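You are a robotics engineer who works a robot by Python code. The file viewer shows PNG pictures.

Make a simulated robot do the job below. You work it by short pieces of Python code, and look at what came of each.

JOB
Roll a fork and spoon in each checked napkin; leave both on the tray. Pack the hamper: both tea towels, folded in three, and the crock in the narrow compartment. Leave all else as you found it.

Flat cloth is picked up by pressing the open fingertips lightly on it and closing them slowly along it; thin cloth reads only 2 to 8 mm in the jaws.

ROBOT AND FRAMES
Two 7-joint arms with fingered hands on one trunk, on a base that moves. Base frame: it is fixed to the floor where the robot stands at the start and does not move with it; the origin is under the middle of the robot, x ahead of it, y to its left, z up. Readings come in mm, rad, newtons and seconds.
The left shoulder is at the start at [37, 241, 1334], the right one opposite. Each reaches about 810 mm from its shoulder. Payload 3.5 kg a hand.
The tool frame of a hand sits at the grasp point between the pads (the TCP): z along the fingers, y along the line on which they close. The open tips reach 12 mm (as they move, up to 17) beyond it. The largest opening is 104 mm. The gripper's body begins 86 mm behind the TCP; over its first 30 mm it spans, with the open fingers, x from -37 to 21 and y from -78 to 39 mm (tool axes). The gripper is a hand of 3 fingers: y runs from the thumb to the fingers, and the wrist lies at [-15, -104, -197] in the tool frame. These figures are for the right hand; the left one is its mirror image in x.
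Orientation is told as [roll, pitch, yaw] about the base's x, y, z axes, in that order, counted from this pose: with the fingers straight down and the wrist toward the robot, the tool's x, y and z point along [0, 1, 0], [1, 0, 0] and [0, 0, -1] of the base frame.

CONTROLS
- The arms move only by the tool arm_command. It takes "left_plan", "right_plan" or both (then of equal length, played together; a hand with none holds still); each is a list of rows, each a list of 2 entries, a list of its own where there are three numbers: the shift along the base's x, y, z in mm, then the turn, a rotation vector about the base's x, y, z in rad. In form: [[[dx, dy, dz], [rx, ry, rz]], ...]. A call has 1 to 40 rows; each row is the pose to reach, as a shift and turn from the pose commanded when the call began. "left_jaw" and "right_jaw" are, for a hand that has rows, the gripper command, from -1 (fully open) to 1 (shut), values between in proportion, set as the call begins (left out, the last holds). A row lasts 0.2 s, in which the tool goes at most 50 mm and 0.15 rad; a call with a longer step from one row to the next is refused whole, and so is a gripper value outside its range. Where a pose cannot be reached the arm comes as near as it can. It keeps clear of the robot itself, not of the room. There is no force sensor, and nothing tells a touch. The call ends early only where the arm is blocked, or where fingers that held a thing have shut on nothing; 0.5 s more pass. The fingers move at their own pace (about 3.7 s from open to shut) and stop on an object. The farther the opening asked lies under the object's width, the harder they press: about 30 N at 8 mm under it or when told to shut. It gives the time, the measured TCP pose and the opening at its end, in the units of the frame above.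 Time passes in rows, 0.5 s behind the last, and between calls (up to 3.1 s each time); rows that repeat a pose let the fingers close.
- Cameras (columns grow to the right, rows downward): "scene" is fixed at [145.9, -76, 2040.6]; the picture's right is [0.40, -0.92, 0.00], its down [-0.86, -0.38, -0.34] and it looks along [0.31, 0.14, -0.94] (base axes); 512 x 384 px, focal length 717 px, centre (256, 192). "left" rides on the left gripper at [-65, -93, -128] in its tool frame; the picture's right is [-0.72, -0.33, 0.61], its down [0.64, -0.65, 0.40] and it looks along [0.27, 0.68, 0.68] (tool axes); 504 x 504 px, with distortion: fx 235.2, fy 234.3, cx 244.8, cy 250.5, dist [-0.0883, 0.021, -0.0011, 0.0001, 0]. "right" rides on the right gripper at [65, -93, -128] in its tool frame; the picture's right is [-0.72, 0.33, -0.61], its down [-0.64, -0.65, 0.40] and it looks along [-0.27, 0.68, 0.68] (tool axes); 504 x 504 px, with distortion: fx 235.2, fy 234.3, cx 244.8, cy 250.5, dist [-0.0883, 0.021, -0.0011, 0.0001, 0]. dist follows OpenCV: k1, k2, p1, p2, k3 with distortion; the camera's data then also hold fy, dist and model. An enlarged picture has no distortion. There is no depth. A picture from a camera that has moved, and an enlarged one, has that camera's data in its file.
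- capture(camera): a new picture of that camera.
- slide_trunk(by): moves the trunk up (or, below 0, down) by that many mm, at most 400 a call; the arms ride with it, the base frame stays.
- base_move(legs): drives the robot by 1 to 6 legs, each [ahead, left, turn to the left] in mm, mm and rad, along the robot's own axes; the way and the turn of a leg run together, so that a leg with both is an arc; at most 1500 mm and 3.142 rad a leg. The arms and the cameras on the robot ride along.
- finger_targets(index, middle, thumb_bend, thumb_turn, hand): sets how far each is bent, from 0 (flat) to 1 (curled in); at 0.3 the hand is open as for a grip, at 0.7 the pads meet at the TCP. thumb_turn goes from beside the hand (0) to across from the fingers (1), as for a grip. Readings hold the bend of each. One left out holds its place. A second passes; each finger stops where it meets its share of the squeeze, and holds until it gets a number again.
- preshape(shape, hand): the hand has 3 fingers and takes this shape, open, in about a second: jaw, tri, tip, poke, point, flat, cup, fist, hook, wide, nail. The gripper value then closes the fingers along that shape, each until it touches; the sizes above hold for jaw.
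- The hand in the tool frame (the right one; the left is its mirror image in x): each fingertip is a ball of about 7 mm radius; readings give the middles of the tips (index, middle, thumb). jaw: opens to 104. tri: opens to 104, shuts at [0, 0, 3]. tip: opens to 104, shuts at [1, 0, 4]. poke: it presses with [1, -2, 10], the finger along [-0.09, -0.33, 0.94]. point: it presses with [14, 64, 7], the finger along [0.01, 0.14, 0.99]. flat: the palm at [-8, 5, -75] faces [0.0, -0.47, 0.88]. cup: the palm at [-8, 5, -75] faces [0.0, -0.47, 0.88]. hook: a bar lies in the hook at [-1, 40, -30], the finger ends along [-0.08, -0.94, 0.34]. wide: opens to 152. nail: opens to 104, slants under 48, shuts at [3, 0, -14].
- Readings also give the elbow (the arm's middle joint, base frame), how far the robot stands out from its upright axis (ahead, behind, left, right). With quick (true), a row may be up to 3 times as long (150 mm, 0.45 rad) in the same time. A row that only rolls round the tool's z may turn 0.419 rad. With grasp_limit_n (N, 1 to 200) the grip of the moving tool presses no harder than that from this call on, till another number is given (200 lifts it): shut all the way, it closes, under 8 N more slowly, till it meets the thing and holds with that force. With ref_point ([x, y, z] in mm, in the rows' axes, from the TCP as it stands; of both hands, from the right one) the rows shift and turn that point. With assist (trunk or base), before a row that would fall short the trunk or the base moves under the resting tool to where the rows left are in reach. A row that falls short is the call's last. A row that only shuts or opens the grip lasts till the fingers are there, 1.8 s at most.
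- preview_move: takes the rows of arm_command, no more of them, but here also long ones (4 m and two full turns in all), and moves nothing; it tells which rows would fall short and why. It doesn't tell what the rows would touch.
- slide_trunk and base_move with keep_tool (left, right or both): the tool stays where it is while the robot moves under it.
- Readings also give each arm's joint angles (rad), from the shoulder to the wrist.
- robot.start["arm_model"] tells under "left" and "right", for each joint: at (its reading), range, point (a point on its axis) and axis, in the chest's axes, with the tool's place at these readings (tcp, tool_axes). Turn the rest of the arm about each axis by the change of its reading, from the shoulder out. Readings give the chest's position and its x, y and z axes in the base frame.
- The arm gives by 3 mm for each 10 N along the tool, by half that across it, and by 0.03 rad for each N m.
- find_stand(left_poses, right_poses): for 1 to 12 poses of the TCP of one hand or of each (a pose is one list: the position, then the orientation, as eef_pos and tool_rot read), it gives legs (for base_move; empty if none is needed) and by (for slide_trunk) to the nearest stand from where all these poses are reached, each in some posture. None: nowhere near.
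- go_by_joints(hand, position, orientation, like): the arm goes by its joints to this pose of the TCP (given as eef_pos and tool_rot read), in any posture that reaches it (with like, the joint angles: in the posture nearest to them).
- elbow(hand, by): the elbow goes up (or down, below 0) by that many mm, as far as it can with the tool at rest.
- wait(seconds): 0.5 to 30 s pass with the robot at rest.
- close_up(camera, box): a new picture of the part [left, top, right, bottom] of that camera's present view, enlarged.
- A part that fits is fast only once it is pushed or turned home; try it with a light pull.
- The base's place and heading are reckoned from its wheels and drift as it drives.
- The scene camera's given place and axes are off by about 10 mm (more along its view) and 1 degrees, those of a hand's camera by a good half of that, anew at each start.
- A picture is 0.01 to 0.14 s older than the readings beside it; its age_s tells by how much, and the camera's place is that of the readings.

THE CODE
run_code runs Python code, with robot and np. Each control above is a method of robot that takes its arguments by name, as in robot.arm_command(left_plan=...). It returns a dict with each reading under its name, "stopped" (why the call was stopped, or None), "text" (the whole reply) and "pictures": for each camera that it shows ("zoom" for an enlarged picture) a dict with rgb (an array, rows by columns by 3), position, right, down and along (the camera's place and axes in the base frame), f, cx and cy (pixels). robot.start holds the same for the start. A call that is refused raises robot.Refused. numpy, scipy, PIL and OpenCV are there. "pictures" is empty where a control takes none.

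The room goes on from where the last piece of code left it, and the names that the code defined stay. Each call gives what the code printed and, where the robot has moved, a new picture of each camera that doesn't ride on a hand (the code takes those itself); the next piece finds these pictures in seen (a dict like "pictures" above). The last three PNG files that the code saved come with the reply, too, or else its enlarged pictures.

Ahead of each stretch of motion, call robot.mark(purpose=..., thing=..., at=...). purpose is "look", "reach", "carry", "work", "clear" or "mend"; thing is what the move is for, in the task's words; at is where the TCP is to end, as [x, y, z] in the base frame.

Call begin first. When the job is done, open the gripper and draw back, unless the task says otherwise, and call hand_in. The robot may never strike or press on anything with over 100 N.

Request:
begin()

```text
The code runs in /workdir/runs/start0.
time: 0.0
left_eef_pos: [366.0, 184.2, 1067.8]
left_tool_rot: [0.0, -0.002, 0.0]
left_gripper_width: 103.7
left_shape: jaw
left_bend: [0.3, 0.3, 0.3, 0.97]
left_fingertips: [[-5.7, 58.1, 2.8], [10.2, 59.1, 5.1], [-0.4, -59.6, 1.5]]
left_joint angles: [0.213, 0.183, -0.276, 2.501, 0.033, -1.988, 0.342]
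left_elbow: [113.0, 288.0, 1044.0]
right_eef_pos: [404.6, -197.1, 1077.1]
right_tool_rot: [0.002, 0.002, -0.002]
right_gripper_width: 103.7
right_shape: jaw
right_bend: [0.3, 0.3, 0.3, 0.97]
right_fingertips: [[6.3, 58.7, 2.8], [-10.7, 59.3, 4.0], [-0.4, -58.6, 2.3]]
right_joint angles: [0.597, 0.731, -0.648, 2.374, 0.504, -1.775, 0.946]
right_elbow: [180.0, -429.0, 1144.0]
trunk travel left (down, up): [-429.0, 325.0]
robot x, y, heading: [-0.8, -1.0, 0.001]
stands out: [480.0, 240.0, 350.0, 500.0]
chest position: [17.2, -0.0, 1334.7]
chest axes: [[0.9989, 0.0, -0.0477], [0.0, 1.0, 0.0], [0.0477, 0.0, 0.9989]]
at 0 s; pictures: scene
```

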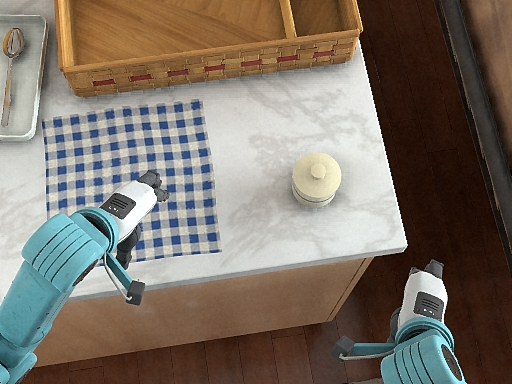

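```python
from PIL import Image
import json
print(robot.start.keys())
print(robot.start['arm_model'])
for c in ['left','right']:
    r=robot.capture(camera=c)
    p=r['pictures'][c]
    print({k:v for k,v in p.items() if k!='rgb'})
    Image.fromarray(p['rgb']).resize((1008,1008),Image.LANCZOS).save(f'{c}.png')
p=robot.start['pictures']['scene']
print({k:v for k,v in p.items() if k!='rgb'})
Image.fromarray(p['rgb']).resize((1536,1152),Image.LANCZOS).save('scene.png')
```

```text
dict_keys(['stopped', 'text', 'time', 'left_eef_pos', 'left_tool_rot', 'left_gripper_width', 'left_shape', 'left_bend', 'left_fingertips', 'left_joint angles', 'left_elbow', 'right_eef_pos', 'right_tool_rot', 'right_gripper_width', 'right_shape', 'right_bend', 'right_fingertips', 'right_joint angles', 'right_elbow', 'trunk travel left (down, up)', 'robot x, y, heading', 'stands out', 'chest position', 'chest axes', 'pictures', 'arm_model'])
{'left': {'at': [0.21223, 0.18326, -0.27576, 2.50175, 0.03246, -1.98776, 0.34156], 'range': [[-1.15192, 2.96706], [-0.40143, 2.56563], [-2.56563, 2.56563], [0.03491, 2.51327], [-2.86234, 2.86234], [-2.00713, 2.00713], [-3.00197, 3.00197]], 'point': [[20.0, 173.5, 0.0], [20.0, 240.5, 0.0], [38.7, 257.0, -87.0], [109.8, 287.8, -285.5], [171.0, 257.5, -221.5], [247.1, 199.5, -58.1], [282.3, 199.5, -100.4]], 'axis': [[0.0, -1.0, 0.0], [0.9776, 0.0, 0.2106], [-0.2071, -0.1822, 0.9612], [-0.2293, -0.9461, -0.2287], [-0.4018, 0.306, -0.8631], [-0.258, -0.9422, -0.214], [-0.6407, 0.001, 0.7678]], 'slides': [False, False, False, False, False, False, False], 'tcp': [361.2, 184.2, -249.9], 'tool_axes': [[0.0008, 1.0, -0.0007], [0.9988, -0.0007, 0.0496], [0.0496, -0.0008, -0.9988]]}, 'right': {'at': [0.59708, 0.73094, -0.64769, 2.374, 0.50405, -1.7743, 0.94527], 'range':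 [[-1.15192, 2.96706], [-0.40143, 2.56563], [-2.56563, 2.56563], [0.03491, 2.51327], [-2.86234, 2.86234], [-2.00713, 2.00713], [-3.00197, 3.00197]], 'point': [[20.0, -173.5, 0.0], [20.0, -240.5, 0.0], [57.9, -300.9, -55.7], [171.7, -429.0, -182.4], [226.4, -362.4, -145.7], [285.8, -212.4, -46.6], [320.9, -212.4, -89.0]], 'axis': [[0.0, -1.0, 0.0], [-0.8269, 0.0, -0.5623], [0.4186, -0.6676, -0.6157], [0.1996, -0.5938, 0.7795], [0.314, 0.7923, 0.5231], [0.6231, -0.5877, 0.5161], [0.6381, 0.0004, -0.77]], 'slides': [False, False, False, False, False, False, False], 'tcp': [399.3, -197.1, -238.8], 'tool_axes': [[0.0018, 1.0, 0.0021], [0.9989, -0.0019, 0.0462], [0.0462, 0.002, -0.9989]]}}
{'position': array([ 274. ,  119.7, 1195.7]), 'right': array([-0.3266, -0.7189, -0.6136]), 'down': array([-0.6508,  0.6419, -0.4056]), 'along': array([ 0.6855,  0.2669, -0.6775]), 'f': 235.2, 'cx': 244.8, 'cy': 250.5, 'fy': 234.3, 'dist': array([-0.0883,  0.021 , -0.0011,  0.0001,  0.    ]), 'model': 'radial', 'age_s': 0.019}
{'position': array([ 313. , -132.6, 1205.8]), 'right': array([ 0.325 , -0.7216,  0.6112]), 'down': array([-0.6555, -0.6378, -0.4044]), 'along': array([ 0.6816, -0.2693, -0.6803]), 'f': 235.2, 'cx': 244.8, 'cy': 250.5, 'fy': 234.3, 'dist': array([-0.0883,  0.021 , -0.0011,  0.0001,  0.    ]), 'model': 'radial', 'age_s': 0.042}
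{'position': array([ 145.9,  -76. , 2040.6]), 'right': array([ 0.4016, -0.9158,  0.    ]), 'down': array([-0.862 , -0.378 , -0.3376]), 'along': array([ 0.3092,  0.1356, -0.9413]), 'f': 716.6, 'cx': 256.0, 'cy': 192.0, 'age_s': 0.018}
at 0 s; pictures: left.png, right.png, scene.png
```

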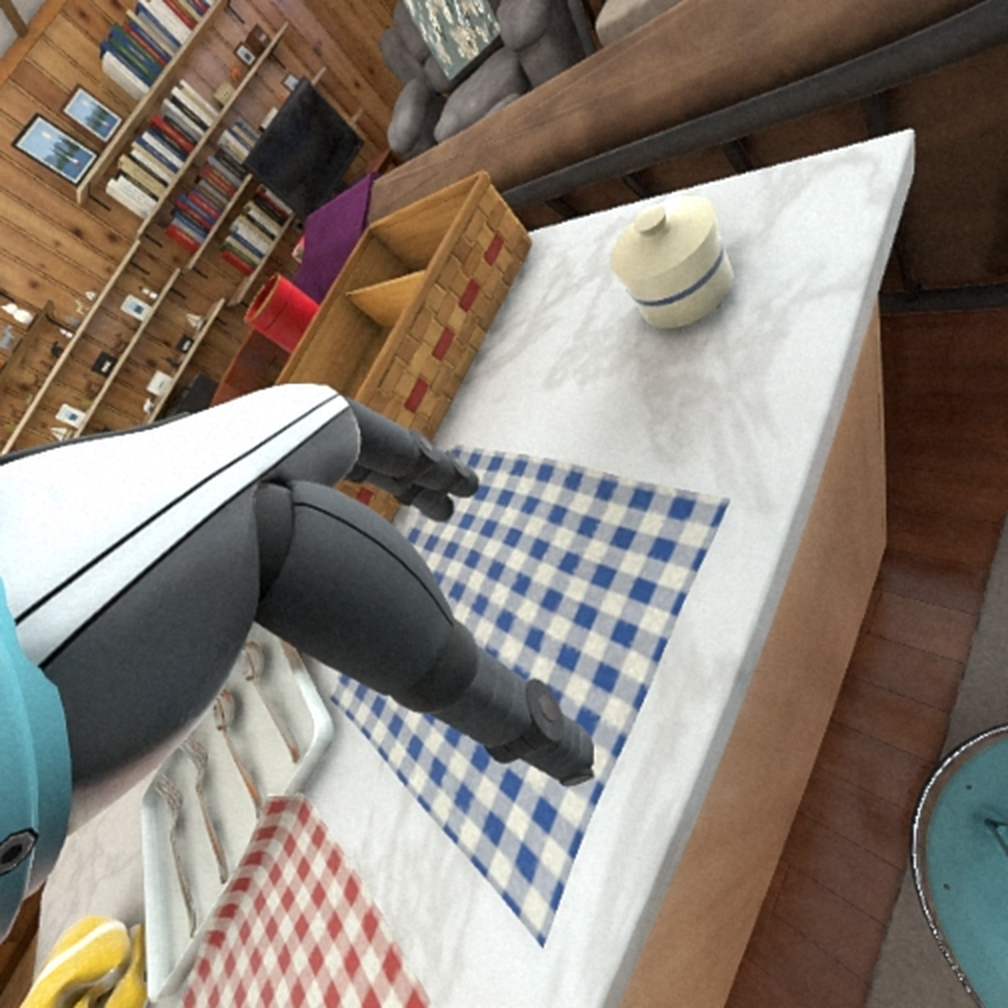

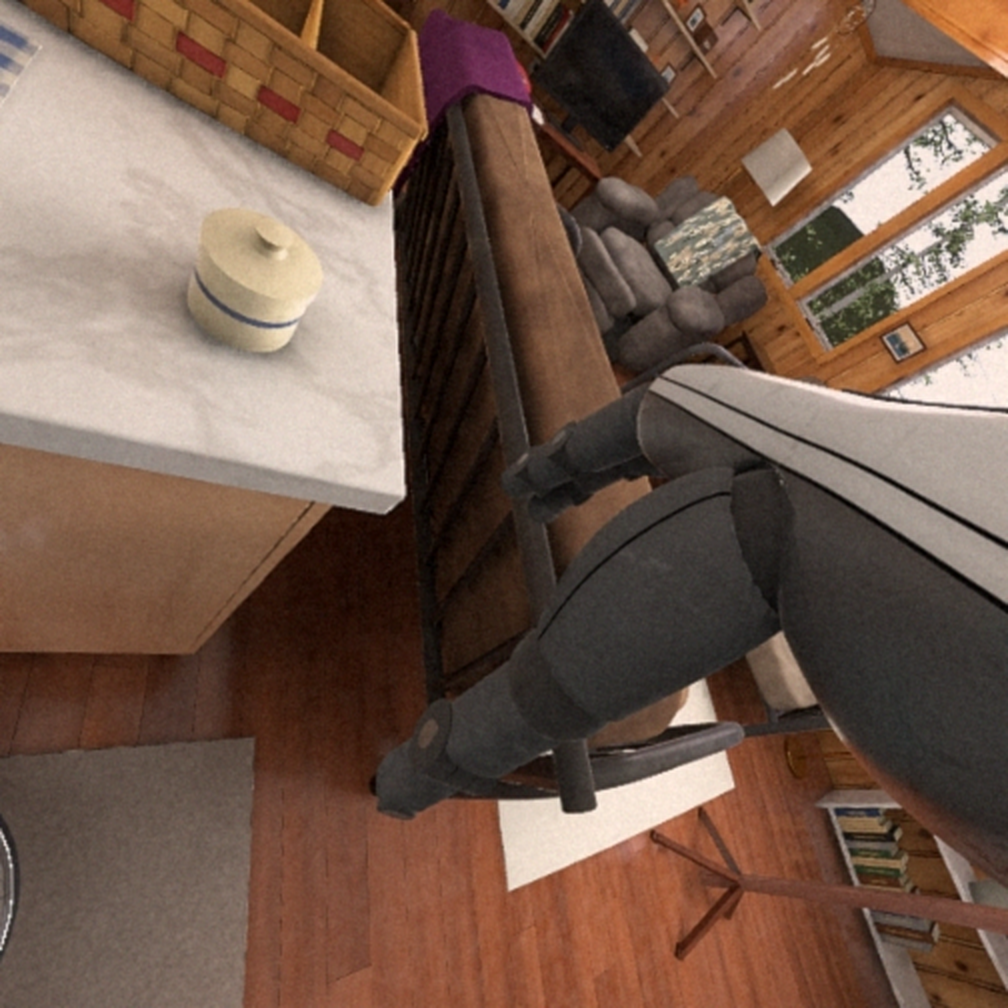

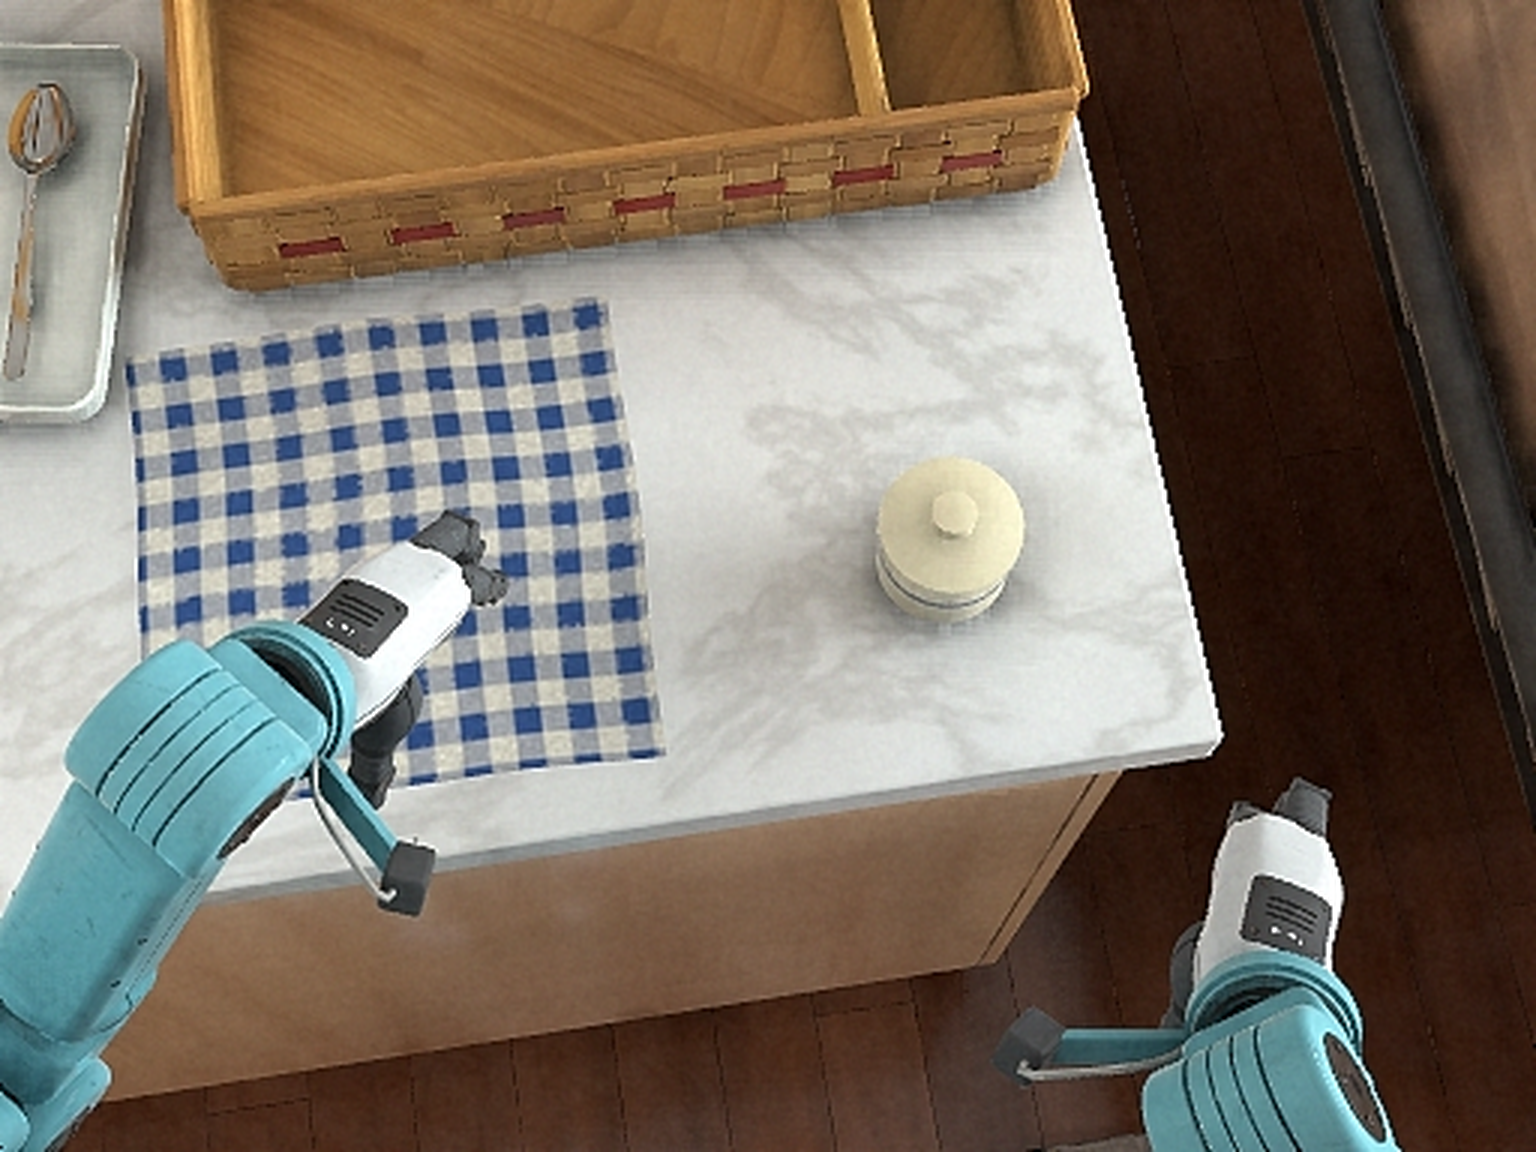

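```python
import cv2
from scipy.spatial.transform import Rotation as Rot
np.set_printoptions(precision=3,suppress=True)
def ray(p,u,v):
    f=p['f'];fy=p.get('fy',f)
    if p.get('dist') is not None and np.any(np.array(p.get('dist'))!=0):
        K=np.array([[f,0,p['cx']],[0,fy,p['cy']],[0,0,1]])
        x,y=cv2.undistortPointsIter(np.array([[[u,v]]],float),K,np.array(p['dist'],float),None,None,(cv2.TERM_CRITERIA_COUNT|cv2.TERM_CRITERIA_EPS,100,1e-9))[0,0]
    else:
        x=(u-p['cx'])/f;y=(v-p['cy'])/fy
    d=np.array(p['right'])*x+np.array(p['down'])*y+np.array(p['along'])
    return np.array(p['position'],float),d/np.linalg.norm(d)
def onz(p,u,v,z):
    o,d=ray(p,u,v);return o+d*(z-o[2])/d[2]
def tri(*obs):
    A=np.zeros((3,3));b=np.zeros(3);R=[]
    for p,u,v in obs:
        o,d=ray(p,u,v);M=np.eye(3)-np.outer(d,d);A+=M;b+=M@o;R.append((o,M))
    X=np.linalg.solve(A,b)
    return X,[round(float(np.linalg.norm(M@(X-o))),1) for o,M in R]
def proj(p,X):
    X=np.atleast_2d(np.array(X,float))-p['position']
    z=X@p['along'];x=X@p['right']/z;y=X@p['down']/z
    if p.get('dist') is not None:
        k1,k2,p1,p2,k3=p['dist'];r2=x*x+y*y;s=1+k1*r2+k2*r2*r2+k3*r2**3
        x,y=x*s+2*p1*x*y+p2*(r2+2*x*x),y*s+p1*(r2+2*y*y)+2*p2*x*y
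    return np.stack([x*p['f']+p['cx'],y*p.get('fy',p['f'])+p['cy']],-1)
S0=robot.start['pictures']['scene']
L0=robot.capture(camera='left')['pictures']['left']
R0=robot.capture(camera='right')['pictures']['right']
def q(u,v,s): return ((u+.5)/s-.5,(v+.5)/s-.5)
print('corner',tri((S0,*q(1222,735,3)),(R0,*q(405,497,2)),(L0,*q(913,130,2))))
print('corner LR',tri((R0,*q(405,497,2)),(L0,*q(913,130,2))))
print('knob',tri((S0,*q(955,512,3)),(R0,*q(273,236,2)),(L0,*q(651,218,2))))
print('knob LR',tri((R0,*q(273,236,2)),(L0,*q(651,218,2))))
print('nap near right',tri((S0,*q(665,755,3)),(L0,*q(729,499,2))))
print('nap far right',tri((S0,*q(607,297,3)),(R0,*q(42,46,2))))
print('nap far left',tri((S0,*q(125,358,3)),(L0,*q(331,699,2))))
print('hamper top near right',tri((S0,*q(1086,90,3)),(R0,*q(427,133,2)),(L0,*q(485,172,2))))
```

```text
corner (array([ 535.741, -174.427,  925.073]), [7.8, 5.3, 8.8])
corner LR (array([ 550.859, -181.475,  913.393]), [3.4, 3.4])
knob (array([ 564.352,   -1.358, 1001.66 ]), [5.3, 5.1, 4.9])
knob LR (array([575.278,  -1.798, 996.421]), [1.7, 1.7])
nap near right (array([390.665,  91.667, 966.517]), [3.9, 3.9])
nap far right (array([636.442, 237.135, 925.01 ]), [4.7, 4.7])
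nap far left (array([497.253, 477.844, 911.113]), [8.2, 8.2])
hamper top near right (array([ 814.099,   25.396, 1020.924]), [3.0, 4.6, 4.3])
at 0 s; pictures: none, as the robot has not moved
```

```python
from PIL import ImageDraw
def ortho(p,z,xr,yr,s=1.0,grid=100,fname=None,ang=0,org=(0,0)):
    # picture: up = +x, left = +y (in frame rotated by ang about org)
    xs=np.arange(xr[1],xr[0],-1/s);ys=np.arange(yr[1],yr[0],-1/s)
    Xg,Yg=np.meshgrid(xs,ys,indexing='ij')
    c,sn=np.cos(ang),np.sin(ang)
    P=np.stack([org[0]+c*Xg-sn*Yg,org[1]+sn*Xg+c*Yg,np.full_like(Xg,z,dtype=float)],-1).reshape(-1,3)
    uv=proj(p,P).astype(np.float32)
    D=P-p['position'];zz=D@p['along'];rr=np.hypot(D@p['right'],D@p['down'])/np.maximum(zz,1e-6)
    uv[(zz<=0)|(rr>2.0)]=-10
    uv=uv.reshape(len(xs),len(ys),2)
    im=cv2.remap(np.ascontiguousarray(p['rgb']),uv[...,0],uv[...,1],cv2.INTER_CUBIC)
    I=Image.fromarray(im);d=ImageDraw.Draw(I,'RGBA')
    if grid:
        for x in np.arange(np.ceil(xr[0]/grid)*grid,xr[1],grid):
            v=(xr[1]-x)*s;d.line([(0,v),(I.width,v)],fill=(0,255,0,90));d.text((2,v),str(int(x)),fill=(255,0,0,255))
        for y in np.arange(np.ceil(yr[0]/grid)*grid,yr[1],grid):
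            u=(yr[1]-y)*s;d.line([(u,0),(u,I.height)],fill=(0,255,0,90));d.text((u+2,2),str(int(y)),fill=(255,0,0,255))
    if fname:I.save(fname)
    return I
ortho(S0,920,(-100,1200),(-300,1200),0.8,fname='a.png')
ortho(L0,920,(-100,1200),(-300,1200),0.8,fname='b.png')
ortho(R0,920,(-100,1200),(-300,1200),0.8,fname='c.png')
```

```text
at 0 s; pictures: a.png, b.png, c.png
```

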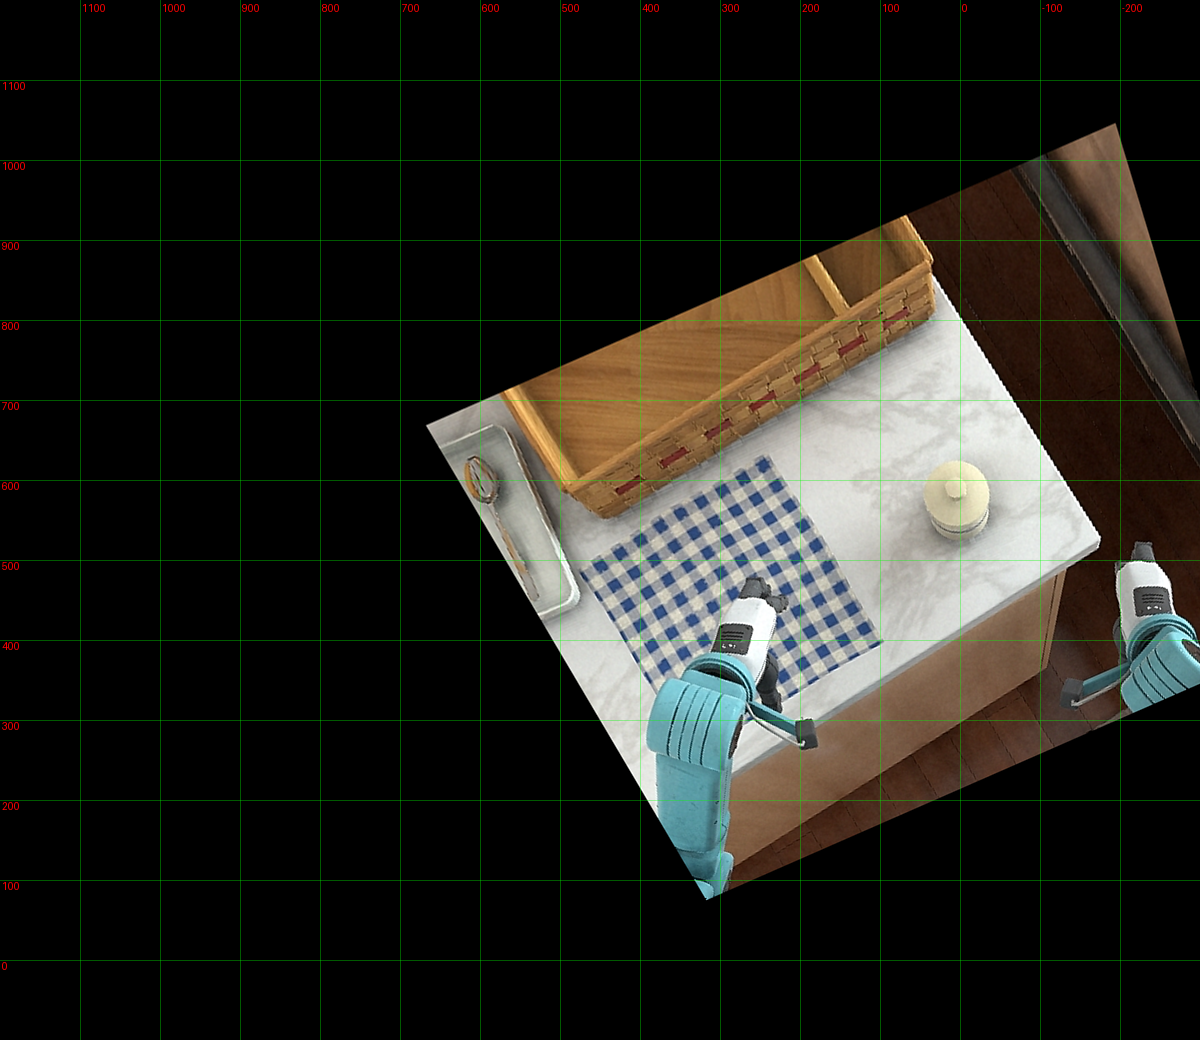

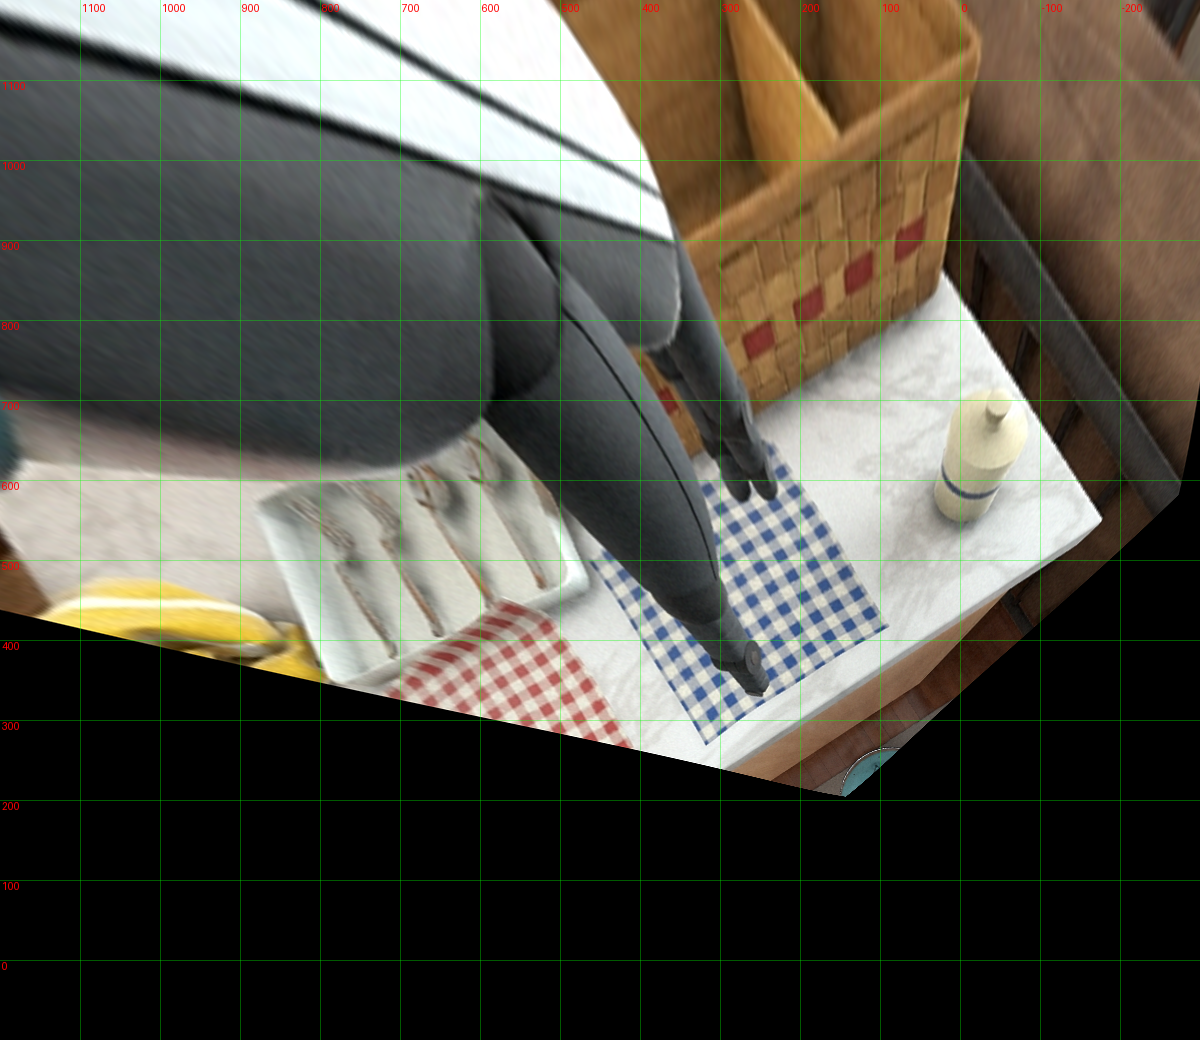

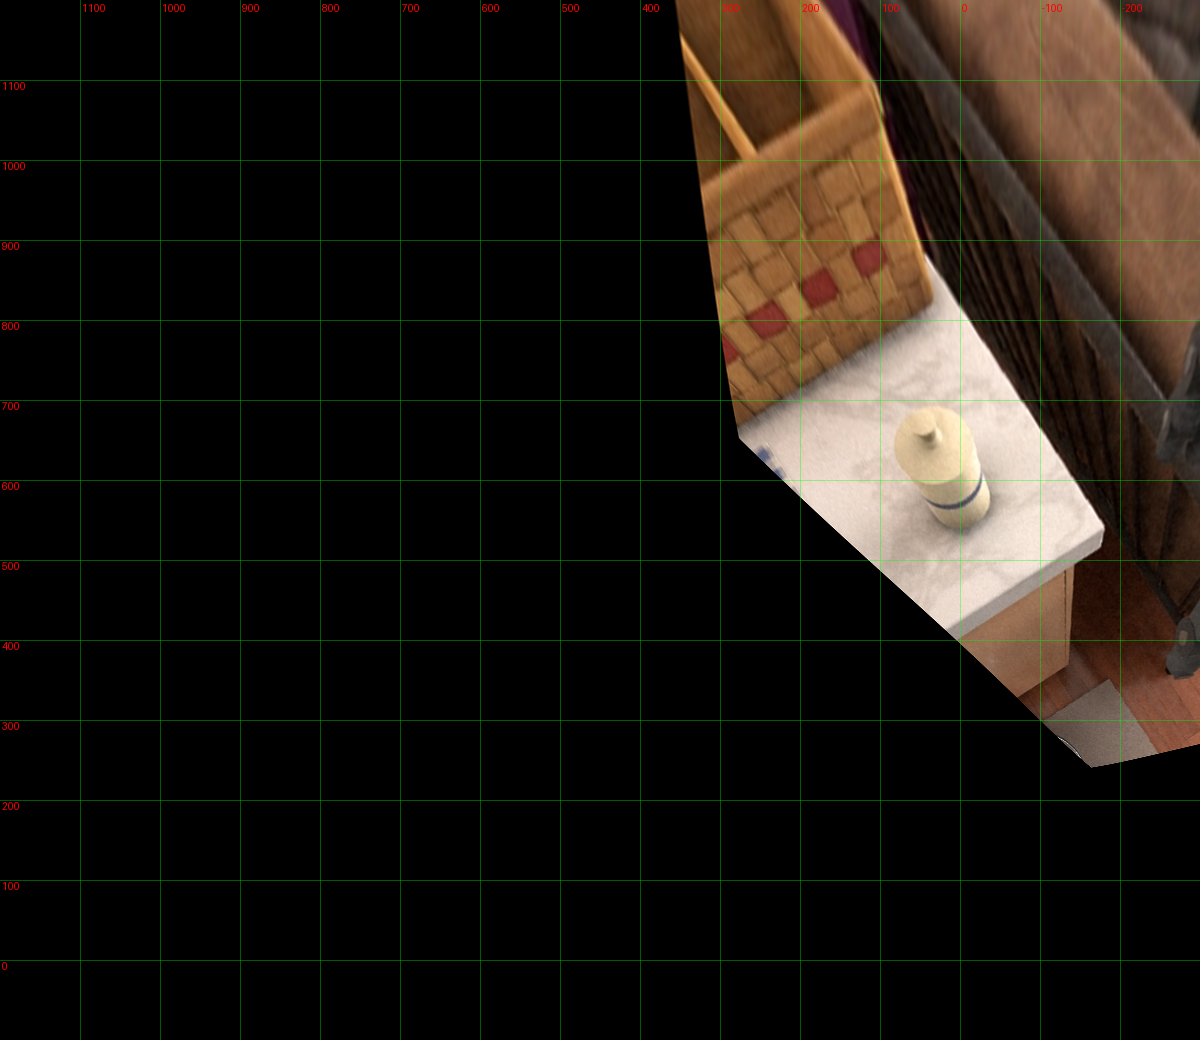

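```python
r=robot.close_up(camera='left',box=[0,304,200,504])
z=r['pictures']['zoom'];print({k:v for k,v in z.items() if k!='rgb'},z['rgb'].shape)
Image.fromarray(z['rgb']).resize((1008,1008),Image.LANCZOS).save('a.png')
r=robot.close_up(camera='left',box=[0,404,100,504])
z=r['pictures']['zoom']
Image.fromarray(z['rgb']).resize((1008,1008),Image.LANCZOS).save('b.png')
r=robot.close_up(camera='left',box=[110,70,290,250])
z=r['pictures']['zoom']
Image.fromarray(z['rgb']).resize((1008,1008),Image.LANCZOS).save('c.png')
print(r['text'])
```

```text
{'position': array([ 274. ,  119.7, 1195.7]), 'right': array([-0.327, -0.719, -0.614]), 'down': array([-0.651,  0.642, -0.406]), 'along': array([ 0.685,  0.267, -0.677]), 'f': 521.1, 'cx': 601.0, 'cy': -120.1, 'age_s': 0.019} (504, 504, 3)
2.60 times; it has an f, cx and cy of its own
at 0 s; pictures: a.png, b.png, c.png
```

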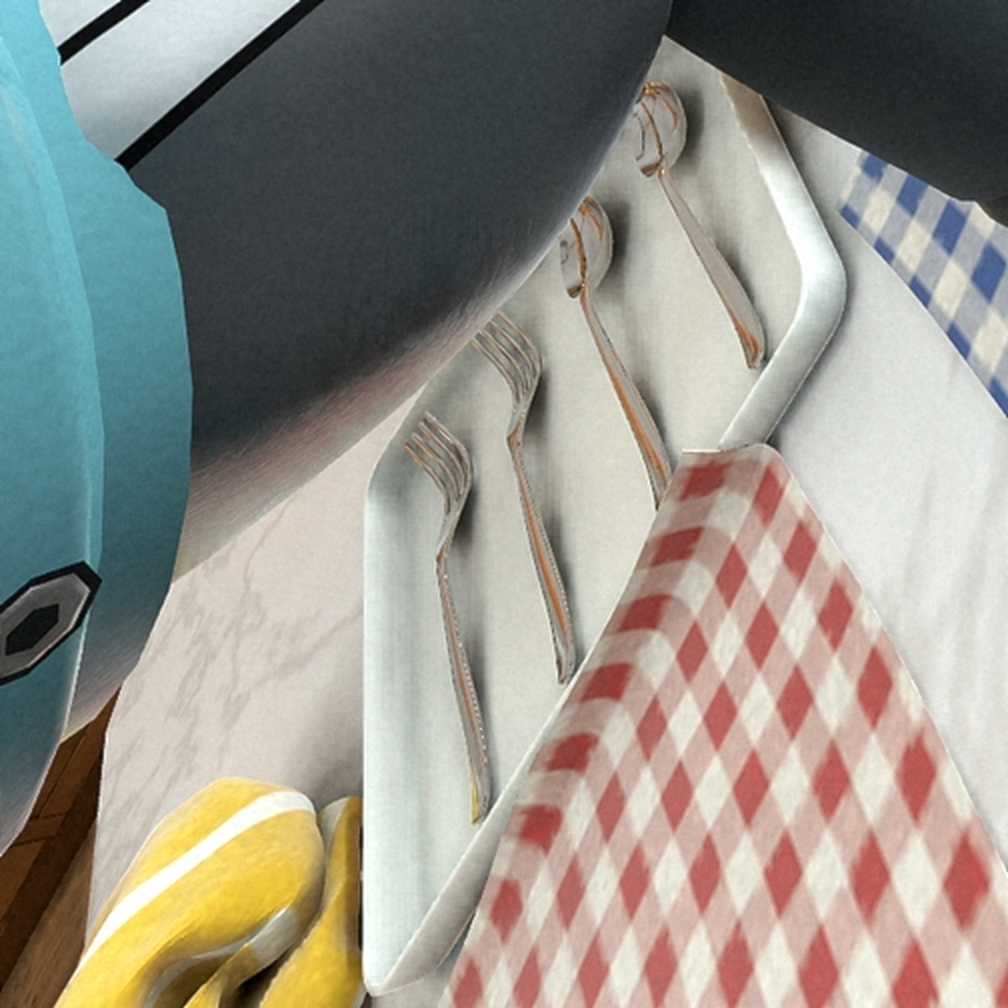

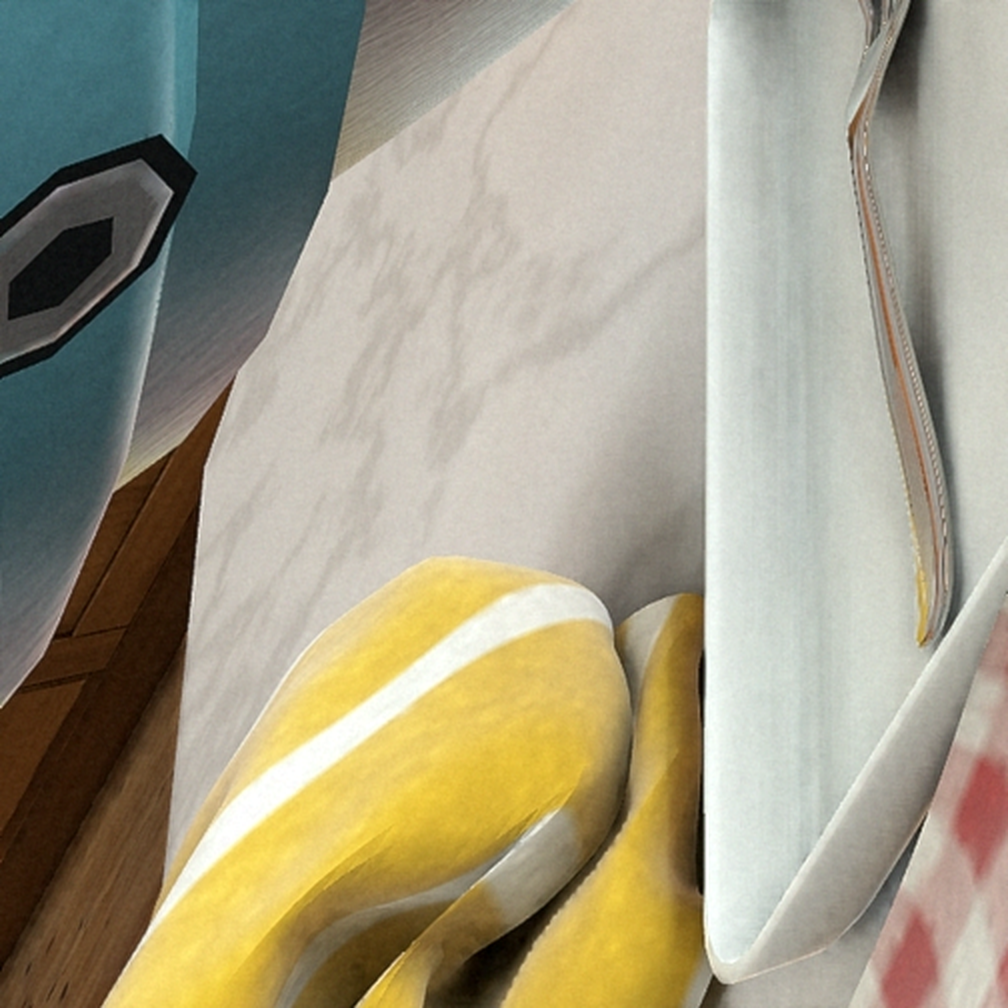

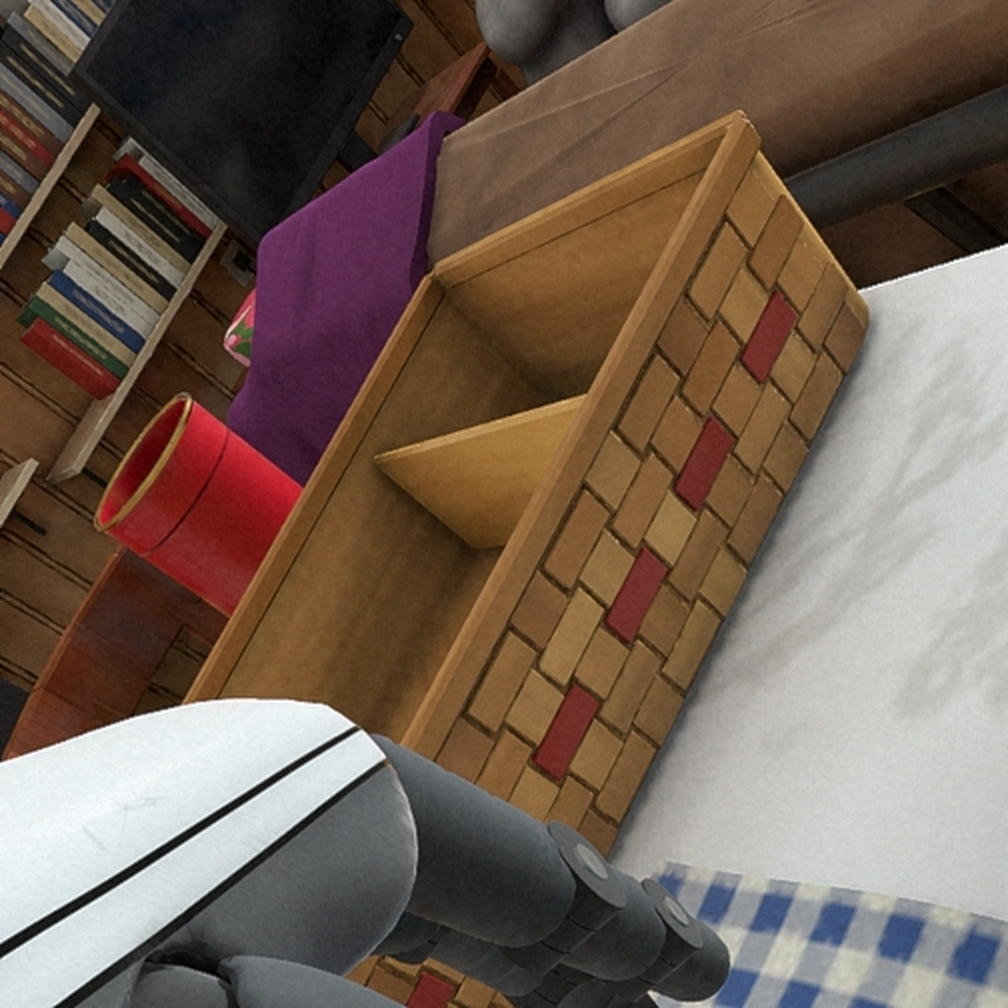

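```python
for z in [150,250,350]:
    print(z,[onz(L0,*q(u,v,2),z) for u,v in [(915,850),(945,760),(1005,730),(935,950)]],onz(R0,*q(17,880,2),z))
# counter edge
for p,pts,s in [(S0,[(1222,735),(440,850),(210,888)],3),(L0,[(913,130),(770,600),(612,1005)],2),(R0,[(405,497),(2,415)],2)]:
    P=np.array([onz(p,*q(u,v,s),918) for u,v in pts]);d=P[-1]-P[0];print(P,np.degrees(np.arctan2(-d[0],d[1])))
TH=np.radians(32.3)
def C2B(n,t,z): return np.array([n*np.cos(TH)-t*np.sin(TH),n*np.sin(TH)+t*np.cos(TH),z])
def B2C(P): return np.array([P[0]*np.cos(TH)+P[1]*np.sin(TH),-P[0]*np.sin(TH)+P[1]*np.cos(TH),P[2]])
print(robot.find_stand(left_poses=[list(C2B(760,200,925))+[0,0,TH],list(C2B(400,0,925))+[0,0,TH],list(C2B(760,420,925))+[0,0,TH]])['text'])
ortho(S0,918,(250,1100),(-500,600),1.2,fname='a.png',ang=TH)
ortho(L0,918,(250,1100),(-300,900),1.2,fname='b.png',ang=TH)
```

```text
150 [array([162.878, 170.902, 150.   ]), array([238.14 ,  49.843, 150.   ]), array([236.765, -42.114, 150.   ]), array([ 67.406, 237.164, 150.   ])] [ 149.721 -155.941  150.   ]
250 [array([173.504, 166.006, 250.   ]), array([241.569,  56.524, 250.   ]), array([240.326, -26.64 , 250.   ]), array([ 87.162, 225.931, 250.   ])] [ 165.186 -153.73   250.   ]
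350 [array([184.131, 161.109, 350.   ]), array([244.998,  63.204, 350.   ]), array([243.887, -11.165, 350.   ]), array([106.919, 214.698, 350.   ])] [ 180.651 -151.519  350.   ]
[[ 529.9   -174.949  918.   ]
 [ 303.625  183.784  918.   ]
 [ 236.686  285.729  918.   ]] 32.476080496738376
[[ 550.947 -178.125  918.   ]
 [ 357.097  110.967  918.   ]
 [ 237.626  290.863  918.   ]] 33.74604851611051
[[ 542.899 -180.944  918.   ]
 [ 412.511   17.247  918.   ]] 33.340508474696925
legs: [[0.0, 150.0, 0.0]]
by: -200.0
at 0 s; pictures: scene, a.png, b.png
```

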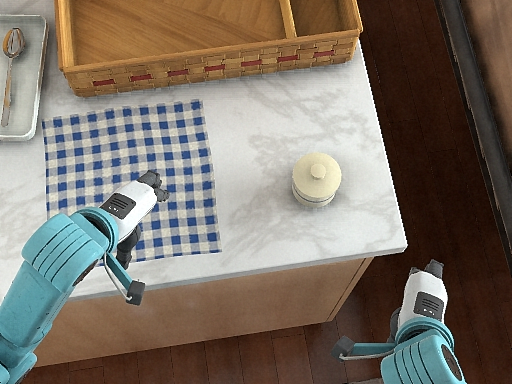

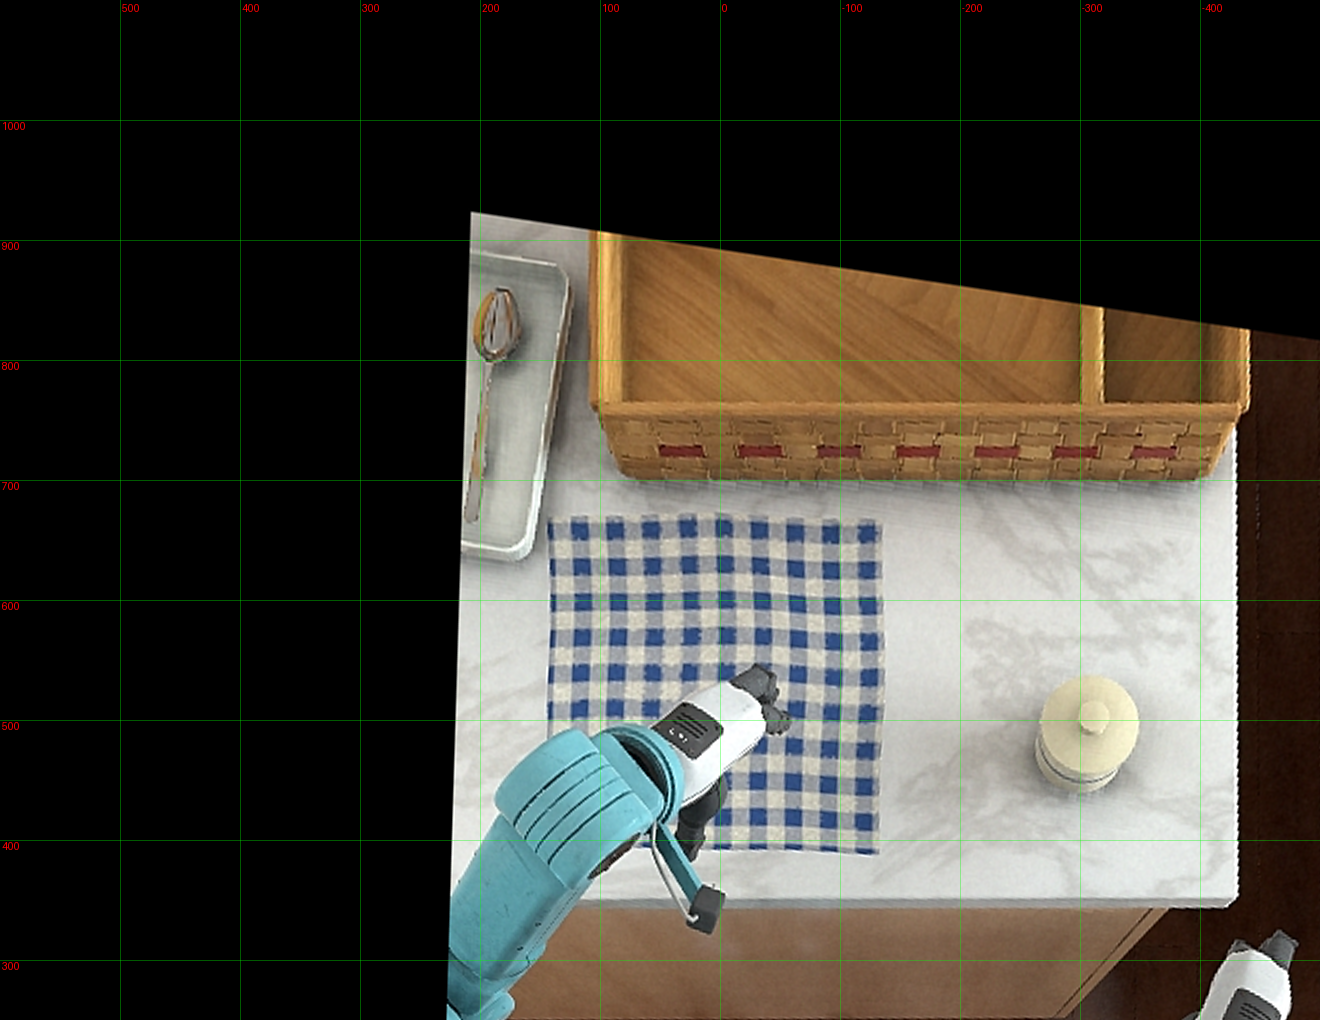

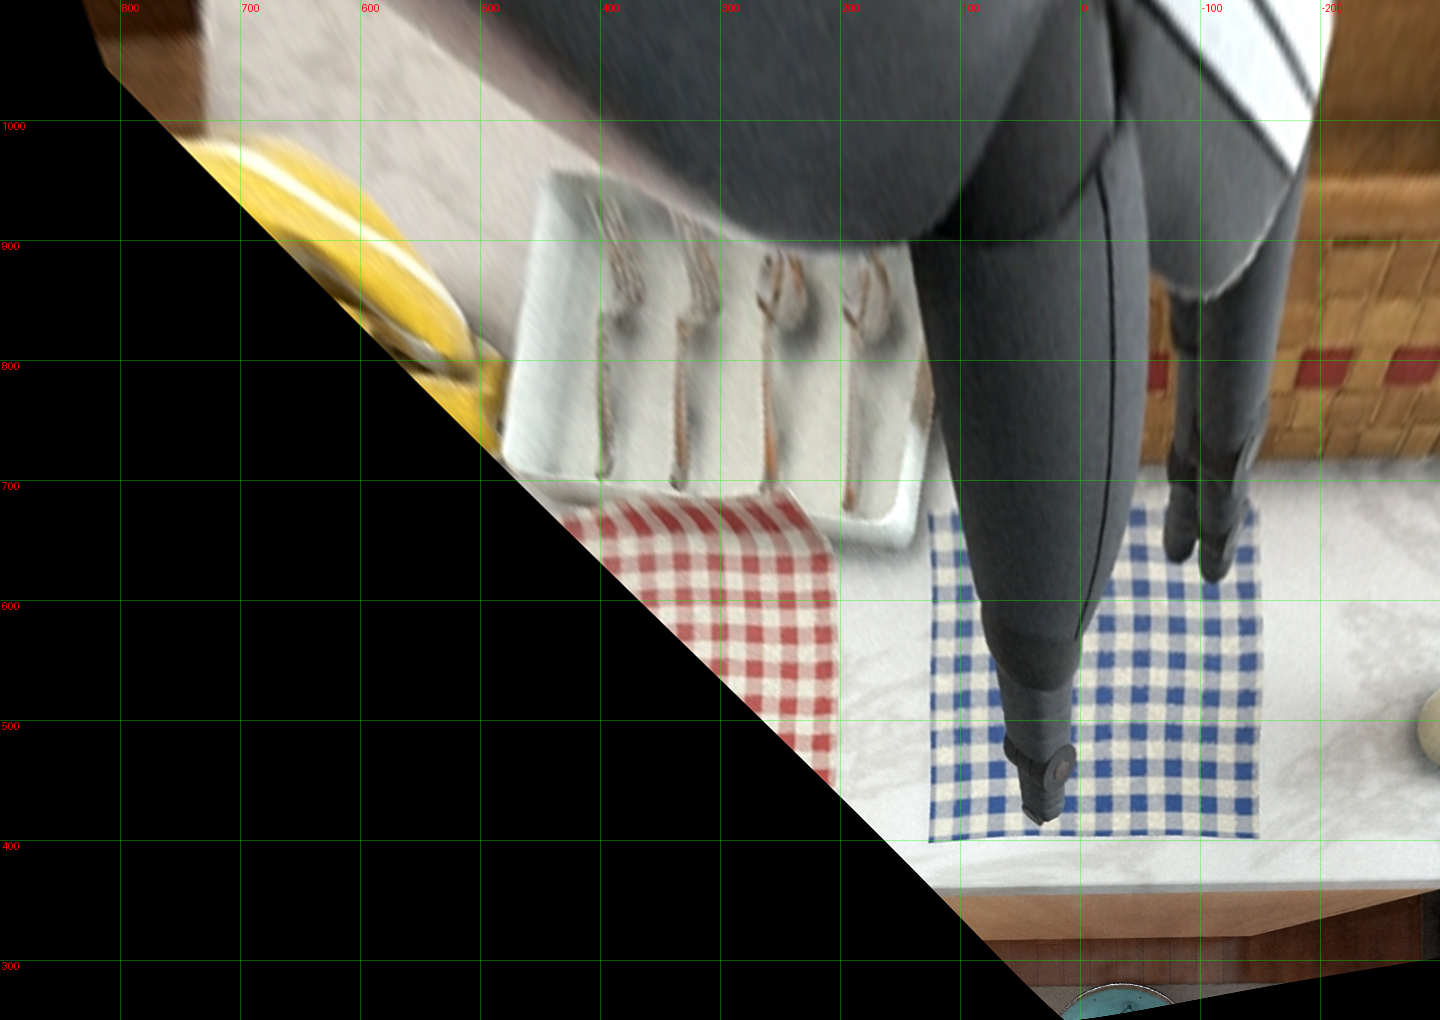

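```python
TH=np.radians(33.0)
def leg_to(cur,goal):
    x,y,h=cur;gx,gy,gh=goal;th=gh-h
    d=np.array([gx-x,gy-y]);a=-(h+th/2)
    v=np.array([d[0]*np.cos(a)-d[1]*np.sin(a),d[0]*np.sin(a)+d[1]*np.cos(a)])
    s=np.sinc(th/2/np.pi)
    return [float(v[0]/s),float(v[1]/s),float(th)]
g=C2B(40,170,0)
leg=leg_to(robot.start['robot x, y, heading'],[g[0],g[1],TH]);print(leg)
robot.mark(purpose='reach',thing='cutlery on the tray',at=[float(v) for v in C2B(406,354,1068)])
st=robot.base_move(legs=[leg]);print(st['text'])
for c in ['left','right']:
    p=robot.capture(camera=c)['pictures'][c]
    globals()[c[0].upper()+'1']=p
    Image.fromarray(p['rgb']).resize((1008,1008),Image.LANCZOS).save(f'{c}.png')
S1=robot.capture(camera='scene')['pictures']['scene']
print({k:v for k,v in S1.items() if k!='rgb'})
```

```text
[-8.913469512122713, 177.53123487821682, 0.5749586531581288]
time: 2.3
left_eef_pos: [147.6, 521.7, 1067.7]
left_tool_rot: [-0.002, -0.002, 0.574]
left_gripper_width: 103.7
left_shape: jaw
left_bend: [0.3, 0.3, 0.3, 0.97]
left_fingertips: [[-5.7, 58.1, 2.8], [10.2, 59.1, 5.1], [-0.4, -59.6, 1.5]]
left_joint angles: [0.213, 0.183, -0.276, 2.501, 0.033, -1.988, 0.342]
left_elbow: [-121.0, 471.0, 1044.0]
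right_eef_pos: [387.1, 222.6, 1077.2]
right_tool_rot: [0.002, 0.002, 0.572]
right_gripper_width: 103.7
right_shape: jaw
right_bend: [0.3, 0.3, 0.3, 0.97]
right_fingertips: [[6.3, 58.7, 2.8], [-10.7, 59.3, 4.0], [-0.4, -58.6, 2.3]]
right_joint angles: [0.597, 0.731, -0.648, 2.374, 0.504, -1.775, 0.946]
right_elbow: [325.0, -94.0, 1144.0]
trunk travel left (down, up): [-429.0, 325.0]
robot x, y, heading: [-60.5, 167.2, 0.576]
stands out: [480.0, 240.0, 350.0, 500.0]
chest position: [-45.3, 177.7, 1334.7]
chest axes: [[0.8386, 0.5426, -0.0478], [-0.5433, 0.8396, -0.0004], [0.0399, 0.0263, 0.9989]]
{'position': array([ 145.9,  -76. , 2040.6]), 'right': array([ 0.402, -0.916,  0.   ]), 'down': array([-0.862, -0.378, -0.338]), 'along': array([ 0.309,  0.136, -0.941]), 'f': 716.6, 'cx': 256.0, 'cy': 192.0, 'age_s': 0.026}
at 2 s; pictures: scene, left.png, right.png
```

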